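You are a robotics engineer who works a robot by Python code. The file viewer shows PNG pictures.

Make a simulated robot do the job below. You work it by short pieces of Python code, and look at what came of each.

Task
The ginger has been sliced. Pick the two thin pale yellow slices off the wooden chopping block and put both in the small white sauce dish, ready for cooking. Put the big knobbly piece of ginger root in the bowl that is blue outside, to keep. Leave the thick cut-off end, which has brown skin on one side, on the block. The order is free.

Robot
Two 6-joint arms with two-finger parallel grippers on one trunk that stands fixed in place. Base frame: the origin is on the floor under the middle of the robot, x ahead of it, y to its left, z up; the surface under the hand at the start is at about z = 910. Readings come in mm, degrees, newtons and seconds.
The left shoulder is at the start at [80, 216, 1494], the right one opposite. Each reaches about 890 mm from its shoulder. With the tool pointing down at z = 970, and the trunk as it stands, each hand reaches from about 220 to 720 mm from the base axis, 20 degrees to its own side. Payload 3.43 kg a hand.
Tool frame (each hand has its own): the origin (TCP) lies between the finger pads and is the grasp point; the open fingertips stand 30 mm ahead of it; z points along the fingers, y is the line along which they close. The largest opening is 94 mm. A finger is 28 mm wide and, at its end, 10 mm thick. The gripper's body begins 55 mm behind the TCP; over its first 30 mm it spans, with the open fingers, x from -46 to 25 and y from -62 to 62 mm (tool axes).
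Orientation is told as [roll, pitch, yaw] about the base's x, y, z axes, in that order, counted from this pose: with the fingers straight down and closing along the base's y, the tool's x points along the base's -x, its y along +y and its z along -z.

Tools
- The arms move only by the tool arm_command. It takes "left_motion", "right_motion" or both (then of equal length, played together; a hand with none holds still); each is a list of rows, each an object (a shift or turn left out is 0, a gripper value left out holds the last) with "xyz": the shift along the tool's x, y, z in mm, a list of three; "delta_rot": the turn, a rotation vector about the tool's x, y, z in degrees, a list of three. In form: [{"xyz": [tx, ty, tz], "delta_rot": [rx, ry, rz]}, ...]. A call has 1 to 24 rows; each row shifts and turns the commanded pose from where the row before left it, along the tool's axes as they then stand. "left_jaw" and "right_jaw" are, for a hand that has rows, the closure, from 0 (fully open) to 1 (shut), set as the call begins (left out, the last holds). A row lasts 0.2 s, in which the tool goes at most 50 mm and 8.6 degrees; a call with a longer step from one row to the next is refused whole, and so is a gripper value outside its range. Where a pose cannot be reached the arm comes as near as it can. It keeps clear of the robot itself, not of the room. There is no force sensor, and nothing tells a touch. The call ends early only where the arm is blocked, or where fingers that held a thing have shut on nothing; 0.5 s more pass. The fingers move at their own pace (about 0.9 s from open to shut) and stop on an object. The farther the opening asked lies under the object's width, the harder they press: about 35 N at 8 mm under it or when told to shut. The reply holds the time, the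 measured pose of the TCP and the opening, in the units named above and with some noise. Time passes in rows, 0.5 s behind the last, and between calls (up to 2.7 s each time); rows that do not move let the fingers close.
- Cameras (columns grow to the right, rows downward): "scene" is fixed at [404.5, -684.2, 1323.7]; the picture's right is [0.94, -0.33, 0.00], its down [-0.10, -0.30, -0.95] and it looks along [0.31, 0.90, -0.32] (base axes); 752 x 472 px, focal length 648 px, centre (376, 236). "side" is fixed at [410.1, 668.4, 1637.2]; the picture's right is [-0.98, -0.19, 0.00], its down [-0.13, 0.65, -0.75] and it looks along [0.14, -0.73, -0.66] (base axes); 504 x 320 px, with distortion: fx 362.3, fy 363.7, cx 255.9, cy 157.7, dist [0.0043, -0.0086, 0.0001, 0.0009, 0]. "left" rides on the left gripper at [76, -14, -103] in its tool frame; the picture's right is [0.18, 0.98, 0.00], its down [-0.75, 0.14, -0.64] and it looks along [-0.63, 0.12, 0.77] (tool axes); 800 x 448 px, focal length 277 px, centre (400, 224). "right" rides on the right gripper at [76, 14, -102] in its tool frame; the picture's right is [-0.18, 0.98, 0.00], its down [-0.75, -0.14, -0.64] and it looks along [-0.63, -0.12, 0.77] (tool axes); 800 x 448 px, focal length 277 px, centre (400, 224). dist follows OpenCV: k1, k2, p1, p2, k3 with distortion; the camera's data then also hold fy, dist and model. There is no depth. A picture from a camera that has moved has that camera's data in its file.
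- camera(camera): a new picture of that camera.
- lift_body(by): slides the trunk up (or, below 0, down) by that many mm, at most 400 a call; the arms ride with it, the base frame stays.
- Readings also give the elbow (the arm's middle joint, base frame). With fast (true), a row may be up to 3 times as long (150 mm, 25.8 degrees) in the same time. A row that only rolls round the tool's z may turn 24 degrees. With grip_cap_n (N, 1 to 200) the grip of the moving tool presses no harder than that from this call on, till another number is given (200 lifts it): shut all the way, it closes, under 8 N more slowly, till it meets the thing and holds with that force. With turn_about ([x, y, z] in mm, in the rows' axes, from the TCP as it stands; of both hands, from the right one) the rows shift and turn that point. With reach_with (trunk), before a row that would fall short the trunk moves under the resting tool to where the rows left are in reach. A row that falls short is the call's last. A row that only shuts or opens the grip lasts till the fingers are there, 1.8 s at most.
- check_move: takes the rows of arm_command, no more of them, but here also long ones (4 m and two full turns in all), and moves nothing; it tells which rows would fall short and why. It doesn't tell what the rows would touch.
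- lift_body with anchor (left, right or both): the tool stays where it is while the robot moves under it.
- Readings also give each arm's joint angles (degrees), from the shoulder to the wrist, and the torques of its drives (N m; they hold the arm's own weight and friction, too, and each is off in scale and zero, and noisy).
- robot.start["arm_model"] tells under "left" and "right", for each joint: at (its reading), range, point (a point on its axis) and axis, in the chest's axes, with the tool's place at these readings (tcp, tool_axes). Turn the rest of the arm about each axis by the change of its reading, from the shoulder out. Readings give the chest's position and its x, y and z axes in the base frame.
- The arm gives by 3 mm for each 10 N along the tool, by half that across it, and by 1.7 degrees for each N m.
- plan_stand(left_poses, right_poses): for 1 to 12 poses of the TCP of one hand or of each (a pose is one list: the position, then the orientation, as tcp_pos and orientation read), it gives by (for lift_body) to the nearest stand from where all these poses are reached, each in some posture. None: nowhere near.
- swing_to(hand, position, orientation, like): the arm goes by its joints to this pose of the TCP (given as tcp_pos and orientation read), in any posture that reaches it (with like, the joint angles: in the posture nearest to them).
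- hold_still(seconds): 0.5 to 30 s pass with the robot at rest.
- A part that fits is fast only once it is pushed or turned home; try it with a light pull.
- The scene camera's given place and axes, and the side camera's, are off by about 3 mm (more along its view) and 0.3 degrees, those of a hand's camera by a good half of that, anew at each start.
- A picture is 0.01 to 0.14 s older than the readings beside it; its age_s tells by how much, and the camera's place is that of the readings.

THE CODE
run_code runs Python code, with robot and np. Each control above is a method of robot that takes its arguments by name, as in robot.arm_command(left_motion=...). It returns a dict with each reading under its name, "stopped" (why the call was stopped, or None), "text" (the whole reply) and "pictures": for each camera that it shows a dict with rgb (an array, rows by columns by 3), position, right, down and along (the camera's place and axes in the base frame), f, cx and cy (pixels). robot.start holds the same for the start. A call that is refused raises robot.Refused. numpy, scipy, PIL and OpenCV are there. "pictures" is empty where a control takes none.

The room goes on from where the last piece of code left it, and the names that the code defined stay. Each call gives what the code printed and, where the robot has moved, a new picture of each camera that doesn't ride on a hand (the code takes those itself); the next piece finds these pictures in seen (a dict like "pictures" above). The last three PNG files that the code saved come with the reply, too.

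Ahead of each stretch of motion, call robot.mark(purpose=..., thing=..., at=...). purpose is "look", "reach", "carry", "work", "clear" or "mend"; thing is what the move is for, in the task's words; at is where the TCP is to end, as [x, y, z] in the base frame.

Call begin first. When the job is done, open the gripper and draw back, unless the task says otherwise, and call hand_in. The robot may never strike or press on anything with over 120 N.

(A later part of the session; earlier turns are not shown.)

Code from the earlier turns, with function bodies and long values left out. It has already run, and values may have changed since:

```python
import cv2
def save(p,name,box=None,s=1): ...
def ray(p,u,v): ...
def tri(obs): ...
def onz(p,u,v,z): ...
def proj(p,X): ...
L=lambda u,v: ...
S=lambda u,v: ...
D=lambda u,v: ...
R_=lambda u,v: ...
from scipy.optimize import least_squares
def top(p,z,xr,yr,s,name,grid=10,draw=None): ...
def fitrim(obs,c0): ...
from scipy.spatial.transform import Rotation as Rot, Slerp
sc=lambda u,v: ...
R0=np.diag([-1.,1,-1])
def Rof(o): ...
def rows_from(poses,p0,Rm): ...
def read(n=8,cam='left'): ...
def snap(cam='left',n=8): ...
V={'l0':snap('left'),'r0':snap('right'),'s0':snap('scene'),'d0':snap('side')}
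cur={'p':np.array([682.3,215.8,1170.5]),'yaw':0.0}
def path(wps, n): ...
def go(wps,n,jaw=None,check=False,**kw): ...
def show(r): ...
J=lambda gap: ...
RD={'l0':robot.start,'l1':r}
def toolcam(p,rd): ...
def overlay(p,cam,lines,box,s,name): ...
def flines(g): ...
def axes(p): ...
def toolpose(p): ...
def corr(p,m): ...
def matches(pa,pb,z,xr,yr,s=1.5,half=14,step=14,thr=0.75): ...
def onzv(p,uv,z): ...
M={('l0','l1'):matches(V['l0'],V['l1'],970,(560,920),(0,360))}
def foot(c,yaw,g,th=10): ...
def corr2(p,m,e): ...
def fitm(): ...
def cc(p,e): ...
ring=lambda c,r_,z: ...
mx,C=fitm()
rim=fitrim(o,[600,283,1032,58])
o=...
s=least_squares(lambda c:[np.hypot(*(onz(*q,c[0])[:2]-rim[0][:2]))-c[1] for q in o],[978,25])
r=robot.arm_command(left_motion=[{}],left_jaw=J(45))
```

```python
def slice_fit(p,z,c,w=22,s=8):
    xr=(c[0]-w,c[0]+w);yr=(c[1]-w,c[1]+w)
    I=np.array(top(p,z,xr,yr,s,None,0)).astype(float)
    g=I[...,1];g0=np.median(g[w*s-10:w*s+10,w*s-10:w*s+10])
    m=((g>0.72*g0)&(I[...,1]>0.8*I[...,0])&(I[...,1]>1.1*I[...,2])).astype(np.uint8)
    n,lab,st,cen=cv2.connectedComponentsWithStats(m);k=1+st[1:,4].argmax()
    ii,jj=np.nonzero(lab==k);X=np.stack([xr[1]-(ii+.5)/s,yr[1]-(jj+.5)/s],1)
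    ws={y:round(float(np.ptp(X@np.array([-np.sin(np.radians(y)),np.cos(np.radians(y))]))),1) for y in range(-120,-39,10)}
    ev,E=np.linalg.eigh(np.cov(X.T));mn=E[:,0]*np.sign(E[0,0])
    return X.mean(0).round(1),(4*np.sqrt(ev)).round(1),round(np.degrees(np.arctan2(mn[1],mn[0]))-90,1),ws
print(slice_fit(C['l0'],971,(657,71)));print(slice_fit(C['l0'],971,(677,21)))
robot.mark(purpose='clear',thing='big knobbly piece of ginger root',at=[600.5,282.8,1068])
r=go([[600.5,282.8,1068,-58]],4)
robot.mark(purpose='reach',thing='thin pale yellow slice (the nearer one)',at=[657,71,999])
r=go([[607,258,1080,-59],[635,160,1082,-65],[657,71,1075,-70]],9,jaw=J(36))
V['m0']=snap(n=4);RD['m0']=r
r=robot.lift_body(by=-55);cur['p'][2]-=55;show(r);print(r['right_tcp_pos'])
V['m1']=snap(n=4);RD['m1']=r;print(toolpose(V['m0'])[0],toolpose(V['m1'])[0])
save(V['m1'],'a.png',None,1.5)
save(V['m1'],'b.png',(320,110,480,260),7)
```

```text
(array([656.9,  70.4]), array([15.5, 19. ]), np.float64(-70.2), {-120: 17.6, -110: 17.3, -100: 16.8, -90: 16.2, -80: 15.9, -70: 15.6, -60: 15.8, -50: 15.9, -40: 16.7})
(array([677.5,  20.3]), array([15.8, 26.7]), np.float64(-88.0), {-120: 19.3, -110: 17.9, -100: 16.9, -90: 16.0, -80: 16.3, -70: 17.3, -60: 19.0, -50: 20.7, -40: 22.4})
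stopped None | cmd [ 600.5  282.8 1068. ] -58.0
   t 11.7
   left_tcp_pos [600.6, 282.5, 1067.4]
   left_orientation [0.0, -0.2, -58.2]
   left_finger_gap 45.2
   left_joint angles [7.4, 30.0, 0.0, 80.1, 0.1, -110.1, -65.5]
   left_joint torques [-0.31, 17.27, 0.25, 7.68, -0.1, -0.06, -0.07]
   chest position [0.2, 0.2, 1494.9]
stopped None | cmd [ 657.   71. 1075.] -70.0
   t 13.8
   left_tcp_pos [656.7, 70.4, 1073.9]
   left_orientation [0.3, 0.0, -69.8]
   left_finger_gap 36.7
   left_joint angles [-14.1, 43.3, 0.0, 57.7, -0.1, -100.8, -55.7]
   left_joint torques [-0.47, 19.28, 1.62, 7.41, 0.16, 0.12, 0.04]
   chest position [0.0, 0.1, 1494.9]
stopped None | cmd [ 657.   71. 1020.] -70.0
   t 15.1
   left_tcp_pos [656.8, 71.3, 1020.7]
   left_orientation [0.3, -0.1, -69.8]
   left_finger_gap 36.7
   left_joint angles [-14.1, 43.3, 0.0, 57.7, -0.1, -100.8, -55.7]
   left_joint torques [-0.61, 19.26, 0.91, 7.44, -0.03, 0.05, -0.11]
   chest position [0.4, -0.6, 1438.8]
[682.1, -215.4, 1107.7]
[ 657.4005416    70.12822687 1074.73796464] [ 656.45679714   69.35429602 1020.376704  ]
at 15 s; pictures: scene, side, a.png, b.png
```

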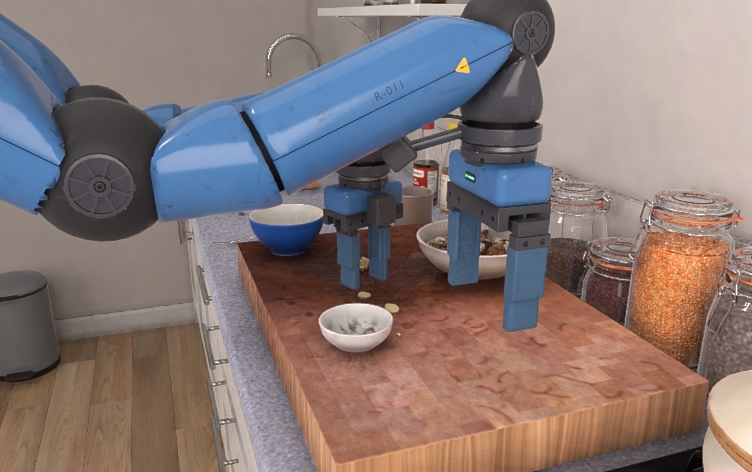

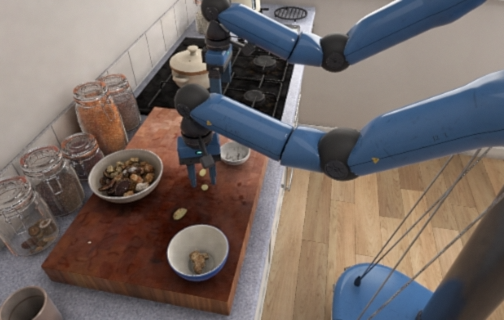

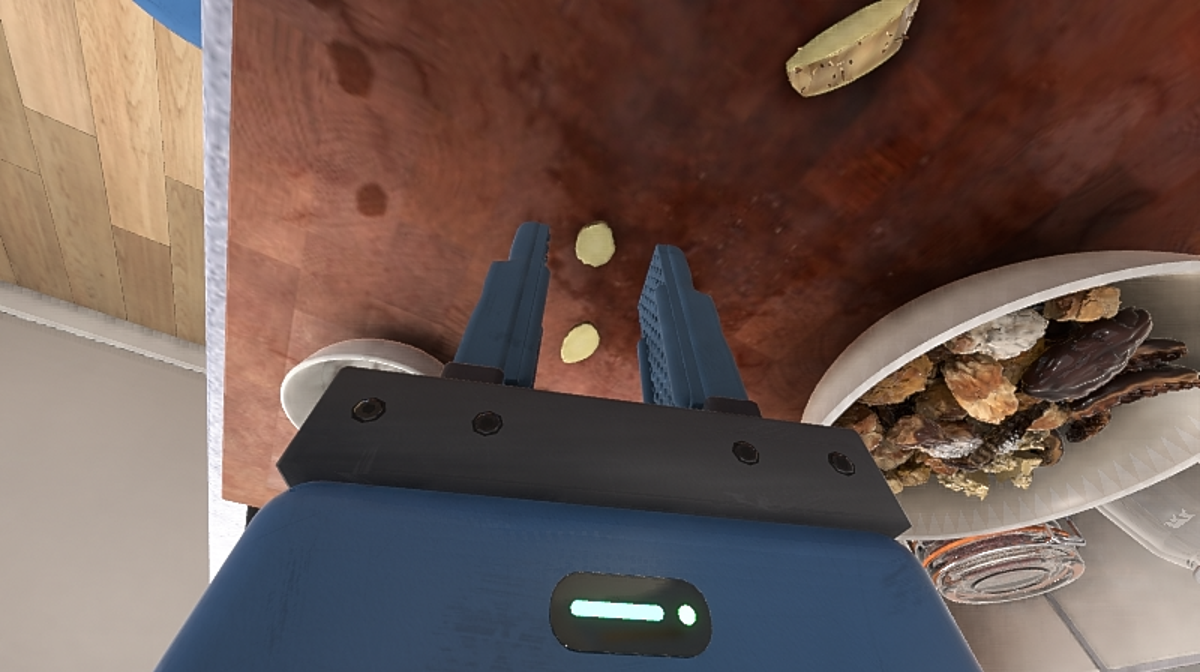

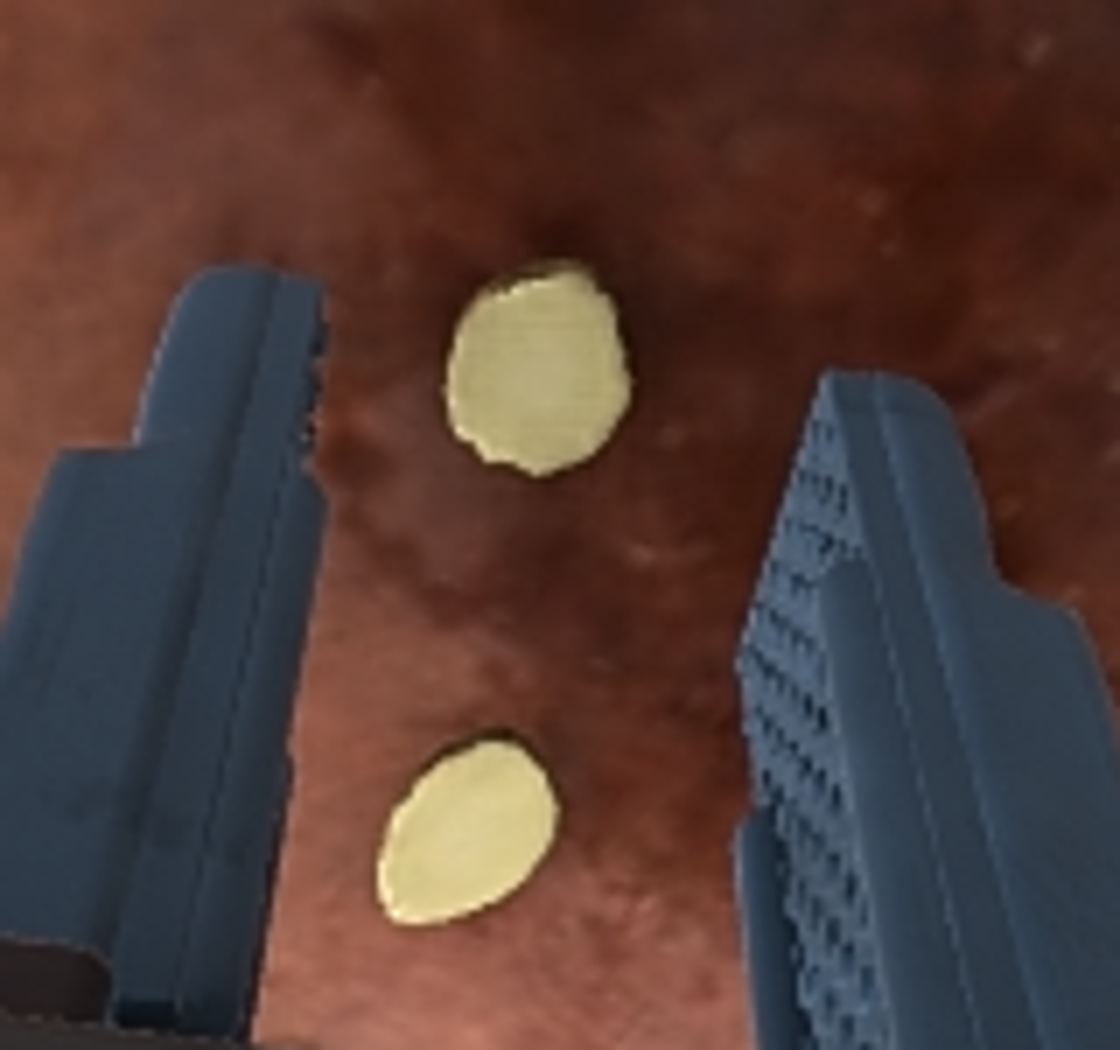

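```python
for a,b in [('l0','m0'),('l0','m1'),('m0','m1'),('l1','m0'),('l1','m1'),('l2','m0'),('l2','m1'),('l4','m0'),('l4','m1')]:
    M[a,b]=matches(corr(V[a],mx),corr(V[b],mx),968,(500,920),(-150,300),step=16);print(a,b,len(M[a,b]))
mx,C=fitm()
zb=mx[6]
for nm,c in [('B',(657,71)),('A',(677,21))]:
    ob=[]
    for k in ['l0','m0','m1']:
        f=slice_fit(C[k],zb+3,c);print(nm,k,f[:3]);ob.append((C[k],*proj(C[k],np.r_[f[0],zb+3])))
    print(tri(ob))
save(V['m0'],'a.png',None,1.5)
save(snap('scene'),'b.png',(310,255,410,360),10)
```

```text
l0 m0 33
l0 m1 19
m0 m1 53
l1 m0 24
l1 m1 23
l2 m0 12
l2 m1 12
l4 m0 0
l4 m1 0
[  1.72   0.62  -0.41  -0.01  -0.02   0.09 966.1 ] [0.31 0.29 0.53 0.05 0.06 0.13 0.84] med 0.039 [ 0.3  0.1 -0.1 -0.5 -0.9  0.8  1.   0.2  0.6 -0.7 -0.9  0.8]
l0 [-0.07 -1.59 -0.01 -0.02  0.04 -0.06] [ 681.65  214.25 1170.6 ]
l1 [ 0.54 -0.52  0.41 -0.04 -0.01 -0.06] [ 656.86  193.31 1061.86]
l2 [ 0.35  0.14 -1.1   0.01 -0.02  0.03] [ 653.09  195.6  1003.7 ]
l3 [-0.74  0.19 -0.41  0.01 -0.04  0.14] [ 653.08  196.24 1001.96]
l4 [-0.11 -0.23  0.08 -0.02  0.04  0.01] [ 601.04  280.61 1050.12]
m0 [-0.8   0.31  0.18  0.01 -0.01 -0.05] [ 656.6    70.44 1074.92]
m1 [0.51 1.49 0.24 0.01 0.01 0.03] [ 656.97   70.85 1020.62]
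B l0 (array([657.4,  68.6]), array([15.7, 19.2]), np.float64(-70.1))
B m0 (array([657.4,  68.5]), array([15.7, 19.2]), np.float64(-69.7))
B m1 (array([657.4,  68.5]), array([15.8, 19.1]), np.float64(-70.3))
(array([657.4,  68.4, 968.9]), [0.1, 0.0, 0.0])
A l0 (array([678.1,  18.1]), array([16., 27.]), np.float64(-88.0))
A m0 (array([678.1,  18.1]), array([16.1, 27.1]), np.float64(-88.0))
A m1 (array([678. ,  17.9]), array([16.1, 27. ]), np.float64(-88.0))
(array([677.9,  18.3, 969.5]), [0.1, 0.1, 0.1])
at 15 s; pictures: a.png, b.png
```

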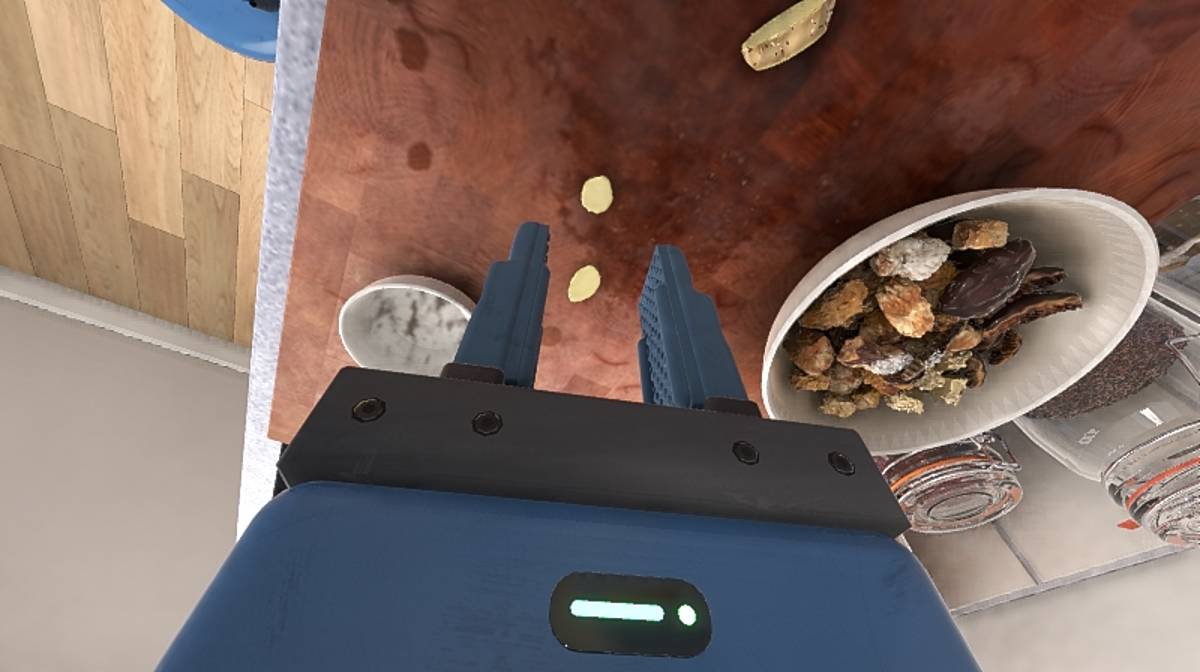

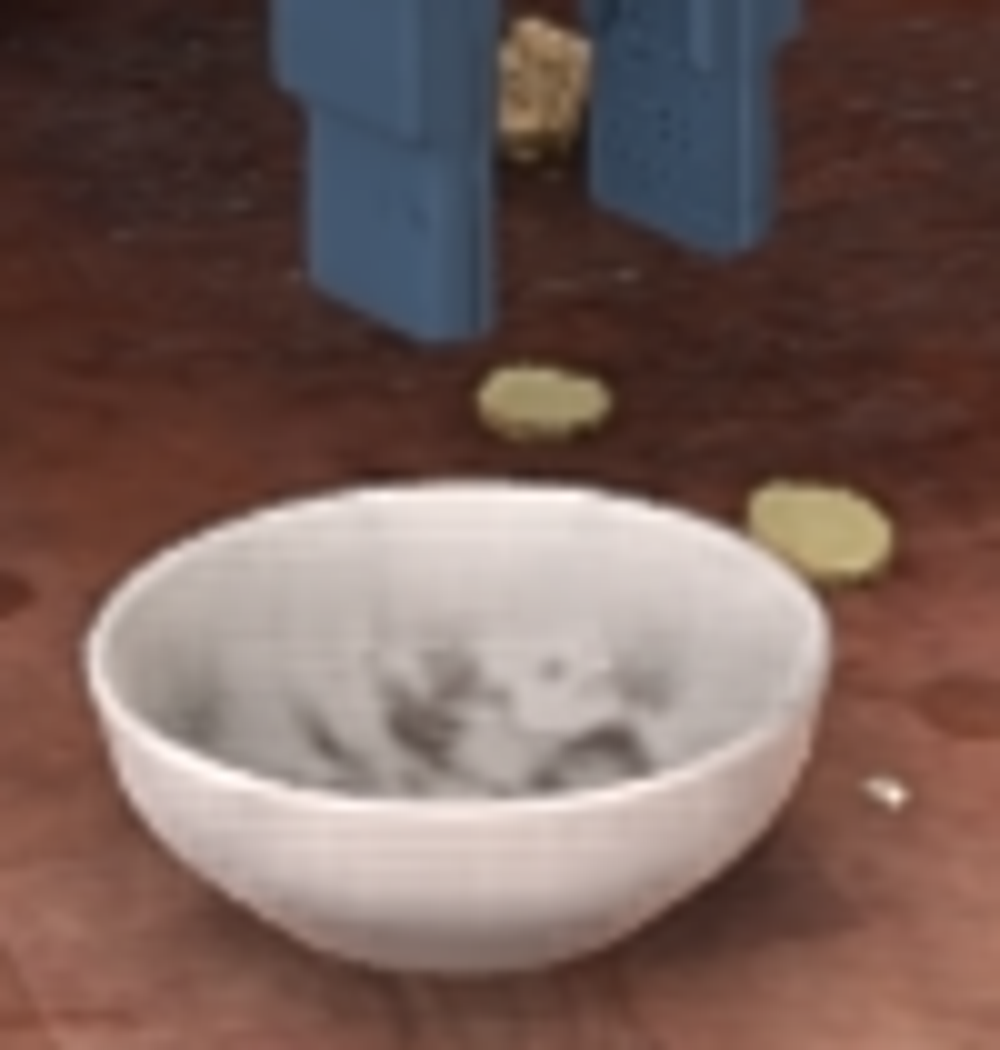

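```python
def locate(k,refs=('m1','m0','l0')):
    # pose of a new hand picture against the block's grain in the calibrated pictures
    c0=corr2(V[k],mx,np.zeros(6));X=[];U=[]
    for a in refs:
        mm=matches(C[a],c0,zb,(500,860),(-200,260),step=14)
        if len(mm): X.append(onzv(C[a],mm[:,:2],zb));U.append(mm[:,2:])
    X=np.concatenate(X);U=np.concatenate(U)
    s=least_squares(lambda e:np.r_[(proj(corr2(V[k],mx,e),X)-U).ravel()/0.3,e/[1,1,1,.15,.15,.15]],np.zeros(6),loss='soft_l1')
    C[k]=corr2(V[k],mx,s.x)
    print(k,len(X),'tcp',C[k]['tcp'].round(2),Rot.from_matrix(C[k]['R']@R0).as_euler('xyz',degrees=True).round(2),'tips over block',round(C[k]['tcp'][2]-30-zb,2))
    return C[k]
robot.mark(purpose='reach',thing='thin pale yellow slice (the nearer one)',at=[657.4,68.6,995.6])
r=go([[657.4,68.8,1003,-70],[657.4,68.6,995.6,-70]],5,jaw=J(27))
V['m2']=snap(n=4);locate('m2')
save(V['m2'],'a.png',(320,110,480,260),7)
save(snap('scene'),'b.png',(330,265,410,325),12)
```

```text
stopped None | cmd [657.4  68.6 995.6] -70.0
   t 16.8
   left_tcp_pos [657.6, 68.6, 997.4]
   left_orientation [0.2, 0.0, -69.8]
   left_finger_gap 25.8
   left_joint angles [-14.3, 43.5, 0.0, 53.4, 0.0, -96.9, -55.5]
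   left_joint torques [-0.87, 17.03, 1.03, 5.38, 0.05, 0.49, -0.02]
   chest position [-0.7, -0.7, 1439.4]
m2 178 tcp [656.63  68.25 999.11] [  0.01  -0.   -69.85] tips over block 3.01
at 17 s; pictures: scene, side, a.png, b.png
```

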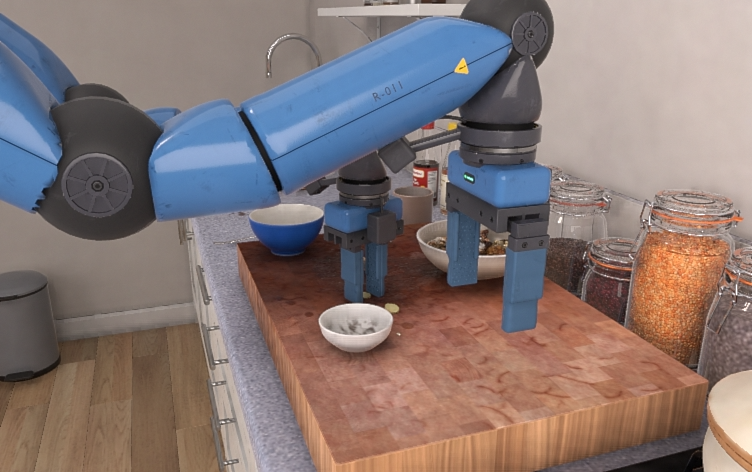

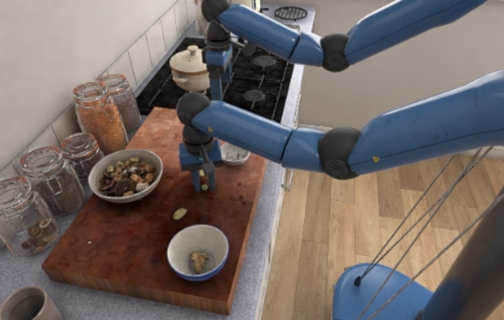

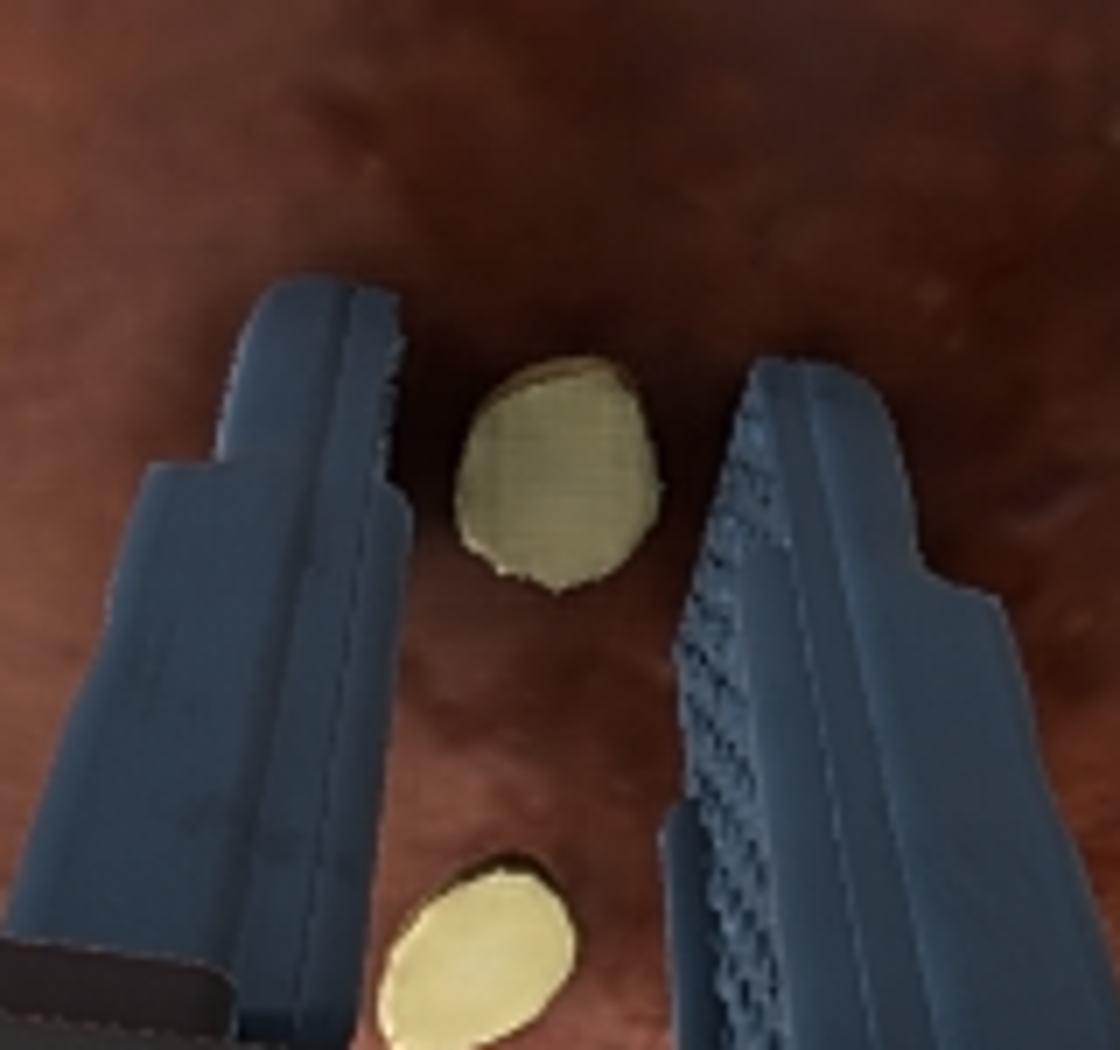

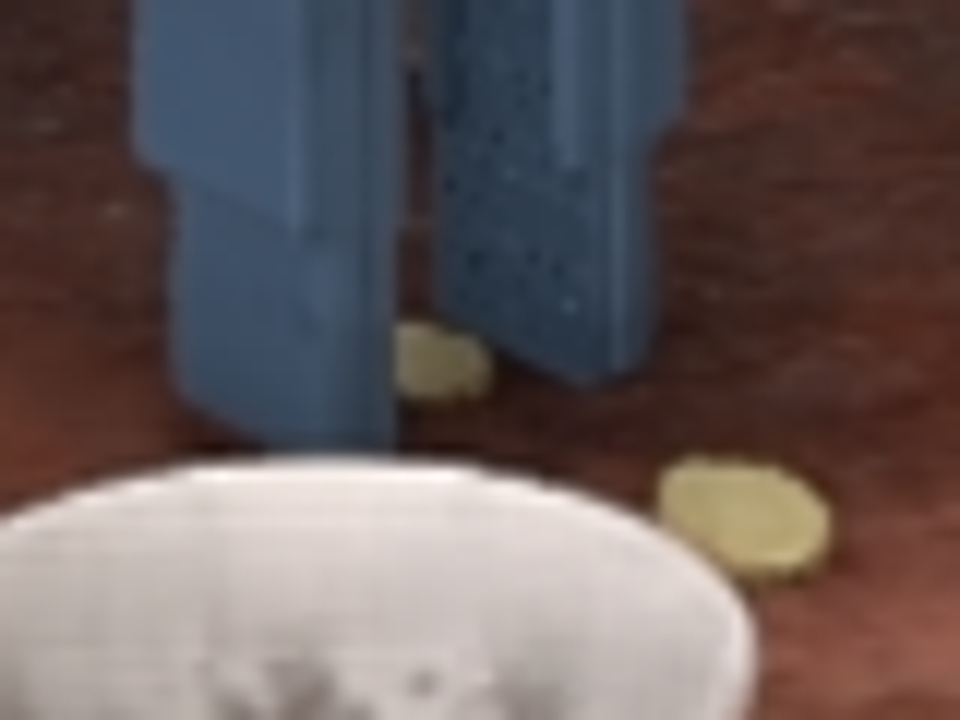

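```python
robot.mark(purpose='reach',thing='thin pale yellow slice (the nearer one)',at=[657.4,68.6,996.3])
r=robot.arm_command(left_motion=[{'xyz':[0,0,-0.7]},{},{},{}],left_jaw=1.0,grip_cap_n=8)
cur['p'][2]+=0.7;show(r)
V['m3']=snap(n=4);locate('m3')
save(V['m3'],'a.png',(320,110,480,260),7)
save(snap('scene'),'b.png',(330,265,410,325),12)
o=[(C['m0'],u/1.5,v/1.5) for u,v in [(340,325),(360,292),(400,283),(440,292),(470,314),(352,358)]]+[(C['m1'],u/1.5,v/1.5) for u,v in [(281,395),(300,365),(350,353),(400,365),(294,424)]]
print(fitrim(o,[605,-50,1000,42]))
```

```text
stopped None | cmd [657.4  68.6 996.3] -70.0
   t 18.6
   left_tcp_pos [657.6, 68.3, 997.4]
   left_orientation [0.0, 0.0, -69.8]
   left_finger_gap 14.9
   left_joint angles [-14.3, 43.6, 0.0, 53.4, 0.0, -97.0, -55.5]
   left_joint torques [-0.94, 18.07, 0.94, 5.81, 0.06, 0.35, -0.05]
   chest position [-0.5, -0.7, 1439.3]
m3 179 tcp [656.64  67.89 999.1 ] [ -0.04   0.01 -69.88] tips over block 3.0
(array([607.6, -52.9, 995.2,  42.7]), array([-0.7, -0.4,  0.3,  0.8, -0.8,  0.5, -0.1, -0.3,  0.9, -0.4,  0.2]))
at 19 s; pictures: scene, side, a.png, b.png
```

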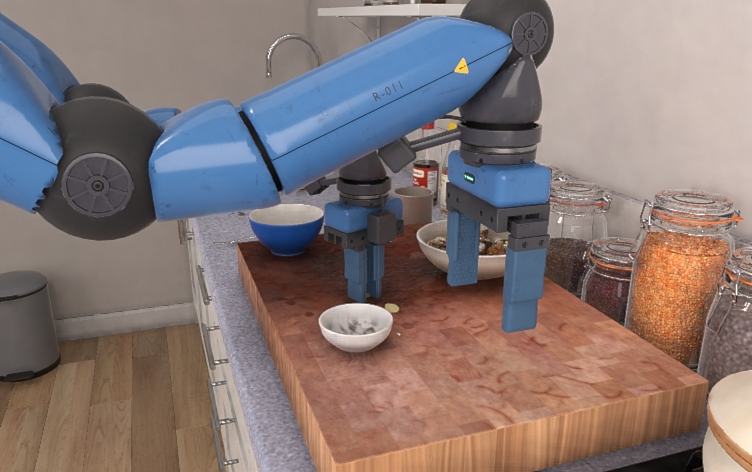

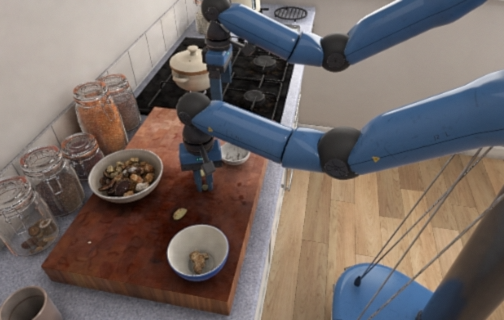

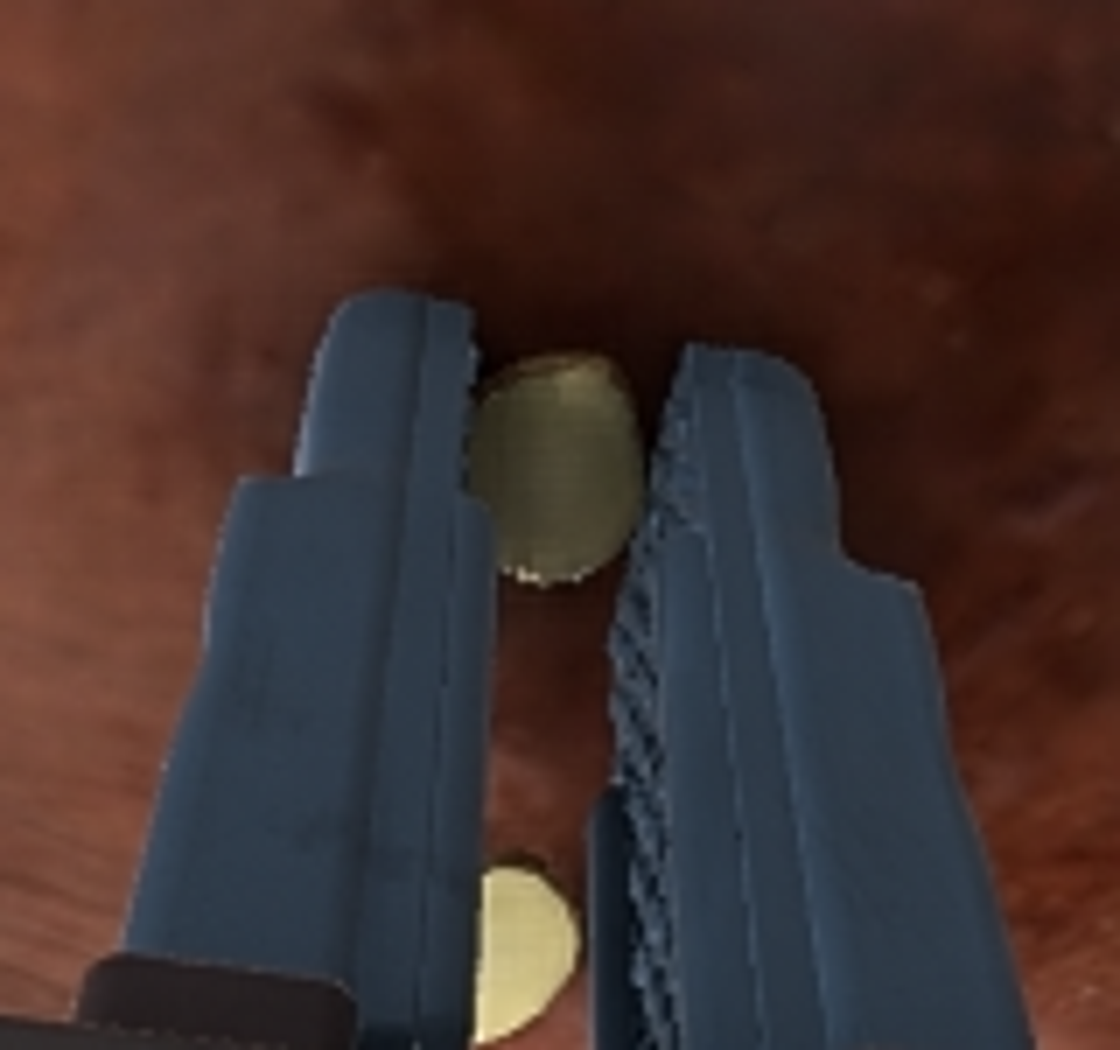

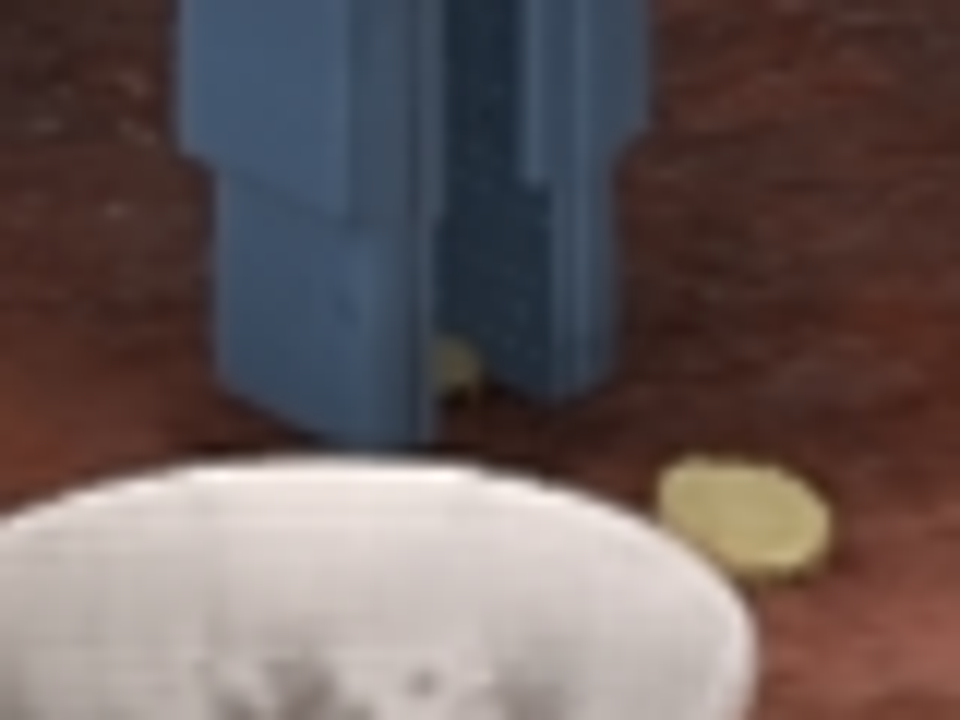

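```python
robot.mark(purpose='carry',thing='thin pale yellow slice (the first), to the small white sauce dish',at=[608,-59,1010])
r=go([[657,67.5,1016,-70],[646,40,1041,-72],[622,-22,1048,-77],[609,-55,1042,-80],[608,-58,1030,-80]],12)
V['m4']=snap(n=4);locate('m4')
save(V['m4'],'a.png',None,1.5)
save(V['m4'],'b.png',(290,60,510,260),5)
save(snap('scene'),'c.png',(305,265,410,360),10)
```

```text
stopped None | cmd [ 608.  -58. 1030.] -80.0
   t 21.4
   left_tcp_pos [608.2, -57.1, 1029.4]
   left_orientation [0.0, -0.1, -80.0]
   left_finger_gap 15.0
   left_joint angles [-27.4, 43.4, 0.0, 59.3, 0.0, -102.6, -52.7]
   left_joint torques [-0.38, 20.59, 1.07, 7.09, 0.02, 0.0, -0.05]
   chest position [1.0, -0.2, 1439.6]
m4 98 tcp [ 607.34  -58.11 1030.32] [  0.04  -0.17 -80.04] tips over block 34.22
at 21 s; pictures: scene, side, a.png, b.png, c.png
```

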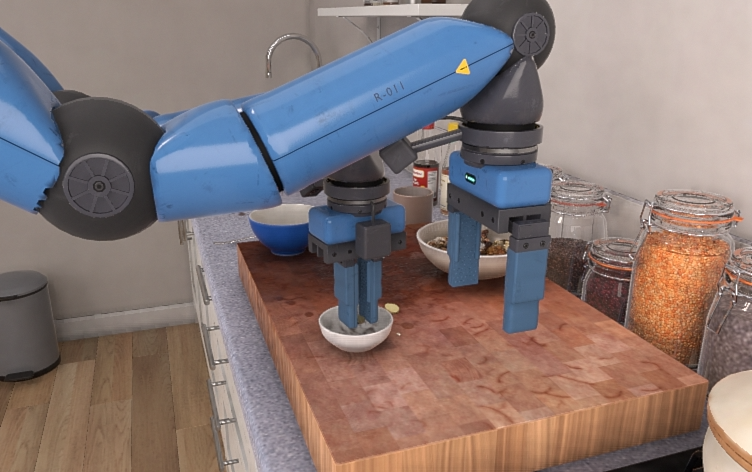

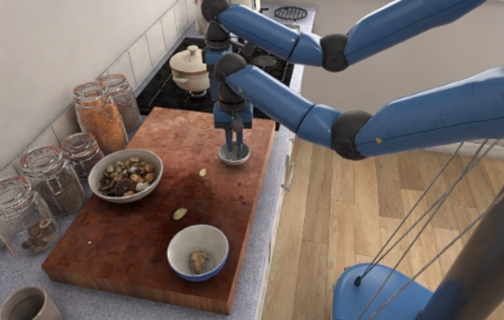

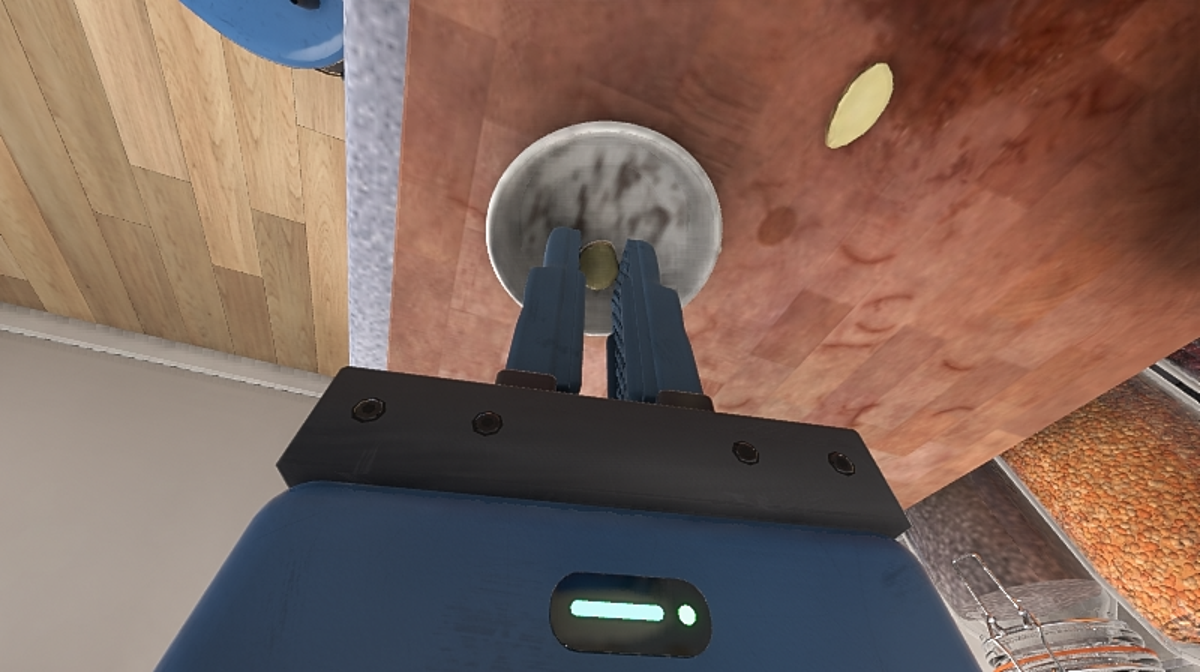

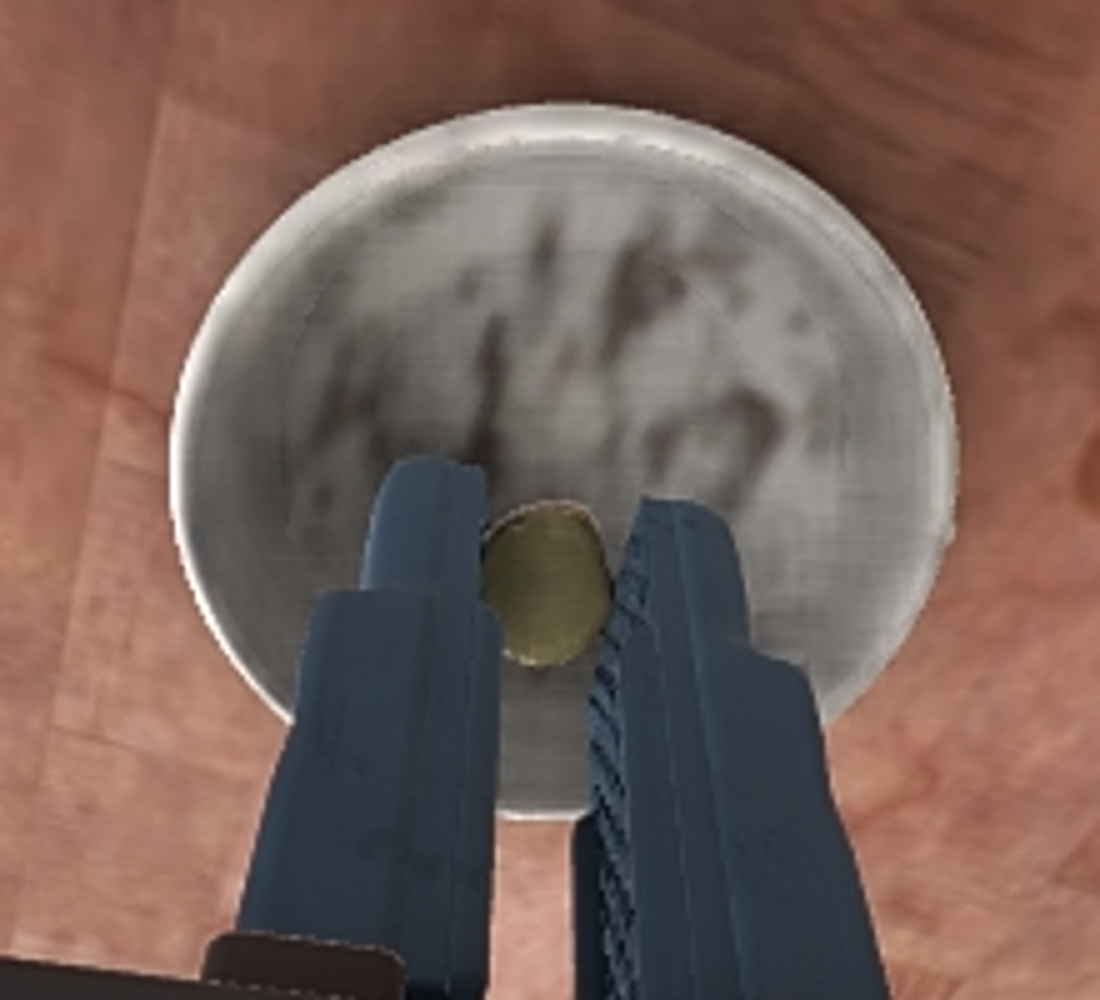

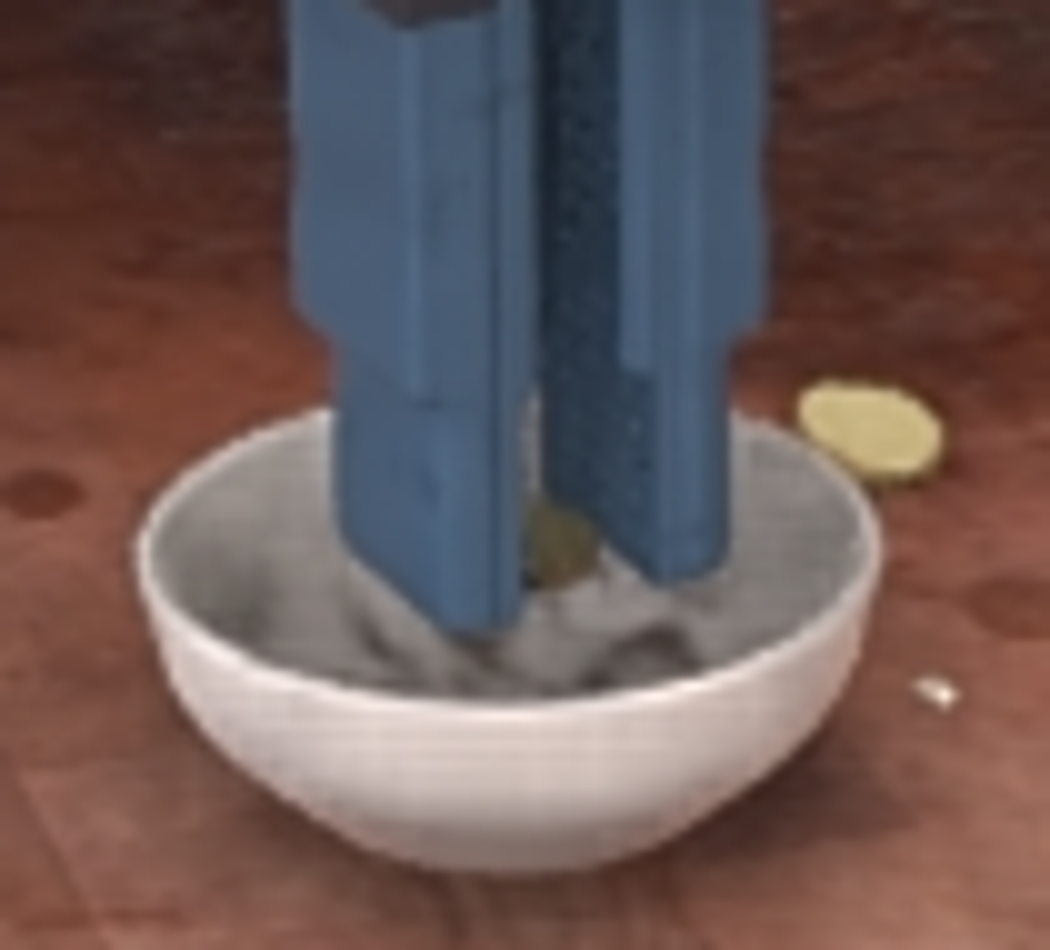

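```python
m4=lambda u,v:(C['m4'],290+u/5,60+v/5)
o2=o+[m4(*a) for a in [(178,470),(560,132),(950,470),(540,815),(240,660),(880,665),(300,210),(830,230)]]
dish=fitrim(o2,[605,-50,1000,42]);print(dish)
pts=[[678,18.2,969.5],[657.4,68.5,968.9],onz(C['m4'],777/1.5,226/1.5,zb),onz(C['l0'],*L(105,32)[1:],zb+1),onz(C['m1'],371/1.5,199/1.5,zb),onz(C['m0'],269/1.5,438/1.5,zb)]
uvs=[S(810,638)[1:],S(672,573)[1:],S(886,728)[1:],S(843,771)[1:],S(395,671)[1:],(334,462)]
s=least_squares(lambda e:np.r_[(proj(cc(V['s0'],e),np.array(pts))-np.array(uvs)).ravel()/0.5,e[:3]/4,e[3:]/0.3],np.zeros(6),loss='soft_l1');SC=cc(V['s0'],s.x);print(s.fun.round(1))
for a,b in [((800,320),(552,665)),((765,410),(620,735)),((665,285),(450,670)),((545,250),(312,725)),((625,320),(420,730))]:
    X,e=tri([m4(*a),(SC,310+b[0]/10,255+b[1]/10)]);print(X,e,'r',np.hypot(*(X[:2]-dish[0][:2])).round(1),'h',(X[2]-zb).round(1))
overlay(V['s0'],SC,[ring(dish[0][:2],a,zb+h) for a,h in [(20,0),(27,6),(33,12),(39,21),(43,30)]],(310,290,400,360),12,'a.png')
```

```text
(array([607.3, -52.4, 995.3,  42. ]), array([-0.2, -0.2,  0.5,  1.1, -0.3,  1.2,  0.3, -0.1,  1.1, -0.1,  0.8, -0.6, -1.5,  0.6, -0.9, -0.7,  0.3, -0.3, -0.9]))
[ 0.2 -0.4  0.8  0.5 -0.4  0.3 -0.7 -0.4 -0.7 -0.4  0.8  0.4  1.7 -2.5 -0.6 -0.1 -0.5  0.7]
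[626.9 -27.  978.4] [0.1, 0.1] r 32.1 h 12.3
[630.2 -39.6 974.2] [1.1, 1.1] r 26.2 h 8.1
[612.2 -28.6 980.3] [1.6, 1.6] r 24.3 h 14.2
[596.9 -30.2 976.9] [0.6, 0.6] r 24.5 h 10.8
[608.5 -34.5 976.4] [0.2, 0.2] r 17.9 h 10.3
at 21 s; pictures: a.png
```

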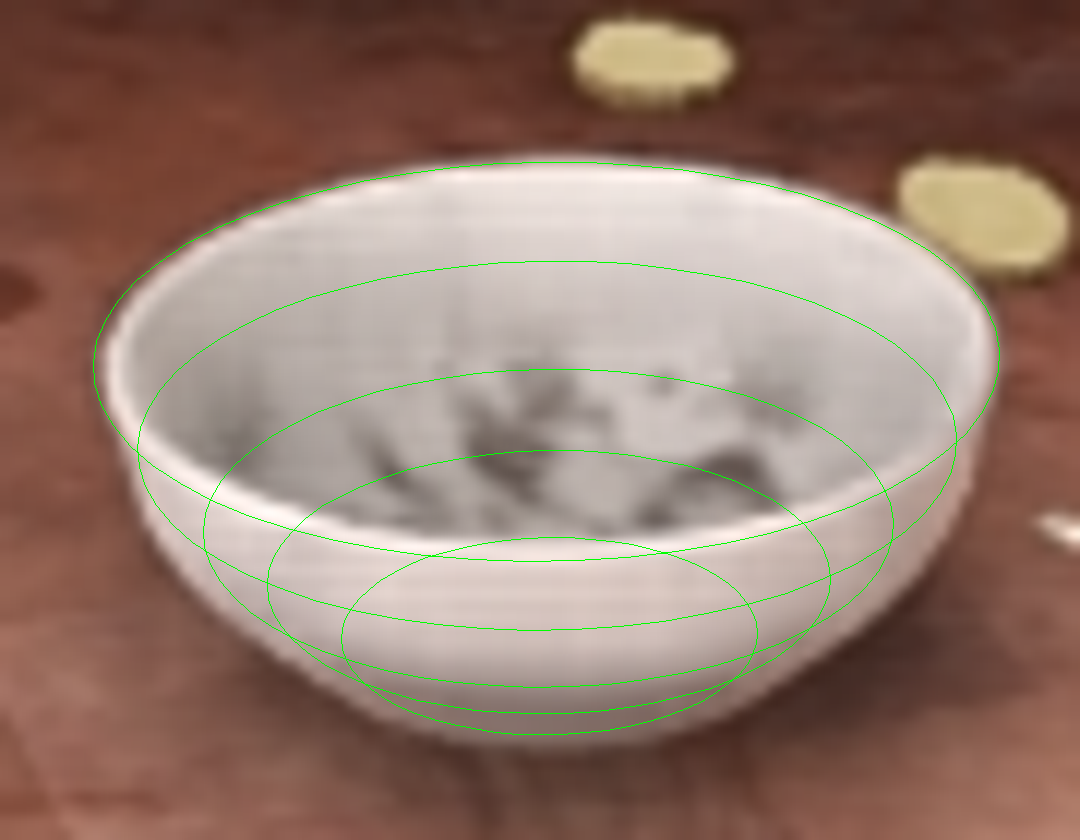

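```python
robot.mark(purpose='carry',thing='thin pale yellow slice (the first), into the small white sauce dish',at=[608.6,-58,1010.5])
r=go([[608.6,-58,1010.5,-80]],3)
robot.mark(purpose='clear',thing='thin pale yellow slice (the first)',at=[608.6,-58,1010.5])
r=robot.arm_command(left_motion=[{}],left_jaw=J(21));show(r)
V['m5']=snap(n=4);locate('m5',('m4','m1','m0'))
save(V['m5'],'b.png',(290,60,510,260),5)
print(slice_fit(C['m4'],zb+3.4,(678,18)))
```

```text
stopped None | cmd [ 608.6  -58.  1010.5] -80.0
   t 22.3
   left_tcp_pos [609.2, -56.2, 1009.7]
   left_orientation [0.0, -0.1, -80.0]
   left_finger_gap 15.0
   left_joint angles [-27.2, 43.2, 0.0, 56.1, 0.0, -99.2, -52.8]
   left_joint torques [-1.45, 20.02, 0.47, 7.79, -0.07, 0.05, 0.01]
   chest position [1.0, -0.6, 1439.6]
stopped None | cmd [ 608.6  -58.  1010.5] -80.0
   t 23.1
   left_tcp_pos [609.2, -56.1, 1009.8]
   left_orientation [0.0, -0.1, -80.0]
   left_finger_gap 20.5
   left_joint angles [-27.2, 43.2, 0.0, 56.1, 0.0, -99.2, -52.8]
   left_joint torques [-0.43, 20.08, 0.85, 7.1, -0.07, -0.03, -0.09]
   chest position [1.0, -0.5, 1439.6]
m5 95 tcp [ 608.22  -57.26 1010.2 ] [  0.02  -0.18 -80.03] tips over block 14.1
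(array([677.8,  18. ]), array([16.1, 27.1]), np.float64(-88.0), {-120: 19.5, -110: 18.2, -100: 17.1, -90: 16.2, -80: 16.7, -70: 17.5, -60: 19.2, -50: 21.1, -40: 23.1})
at 23 s; pictures: scene, side, b.png
```

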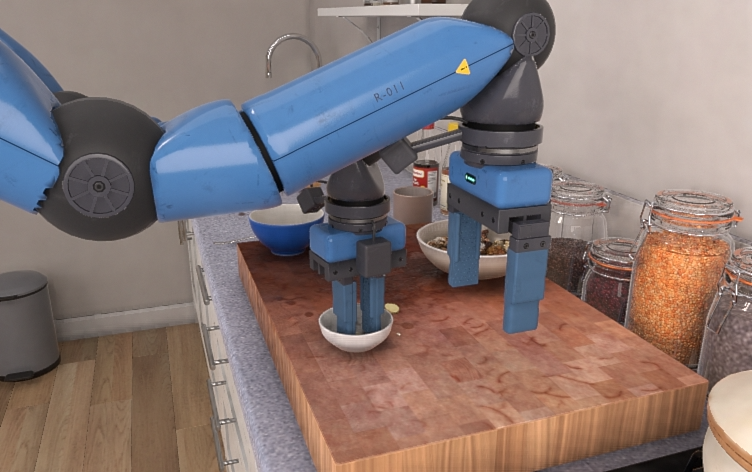

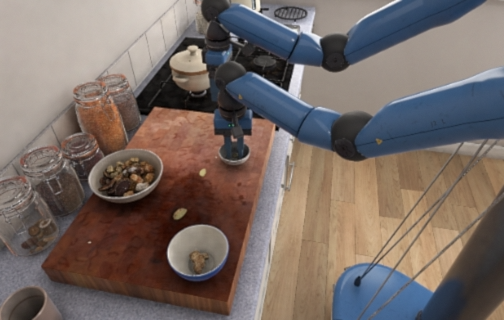

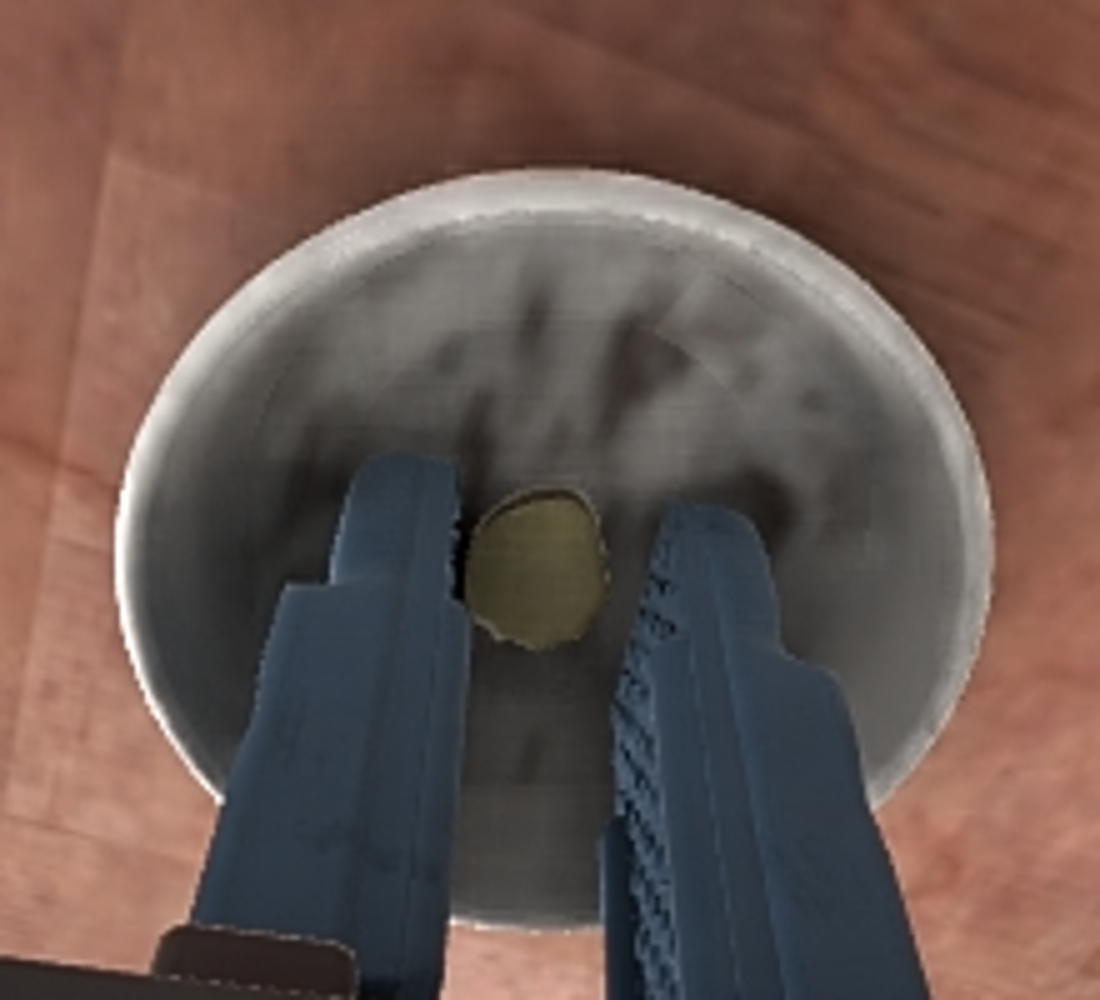

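```python
wp=[[609,-57.5,1032,-80],[622,-43,1046,-82],[655,-7,1045,-86],[675,15,1032,-88],[678.4,18.4,1010,-88],[678.4,18.4,1002,-88]]
Q=path(wp,11);rows=rows_from([(q[:3],Rof([0,0,q[3]])) for q in Q]+[([678.4,18.4,z],Rof([0,0,-88])) for z in (999,996.6)],cur['p'],Rof([0,0,cur['yaw']]))
t=robot.check_move(left_motion=rows)['text'];print(t)
if 'every row' in t:
    robot.mark(purpose='reach',thing='thin pale yellow slice (the second)',at=[678.4,18.4,996.6])
    r=robot.arm_command(left_motion=rows,left_jaw=J(28));cur['p']=np.array([678.4,18.4,996.6]);cur['yaw']=-88.;show(r)
    V['m6']=snap(n=4);locate('m6',('m4','m1','m0'))
    save(V['m6'],'a.png',(320,110,480,260),7)
    save(snap('scene'),'b.png',(350,270,430,330),12)
```

```text
every row is in reach
stopped None | cmd [678.4  18.4 996.6] -88.0
   t 26.0
   left_tcp_pos [677.9, 19.7, 999.5]
   left_orientation [-0.1, 0.0, -87.9]
   left_finger_gap 27.8
   left_joint angles [-18.2, 54.5, 0.0, 32.2, 0.0, -86.7, -69.7]
   left_joint torques [-0.92, 20.13, 0.97, 5.77, -0.06, 0.1, -0.04]
   chest position [0.2, 0.3, 1438.5]
m6 68 tcp [678.49  18.59 999.02] [ -0.02  -0.13 -87.93] tips over block 2.92
at 26 s; pictures: scene, side, a.png, b.png
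```

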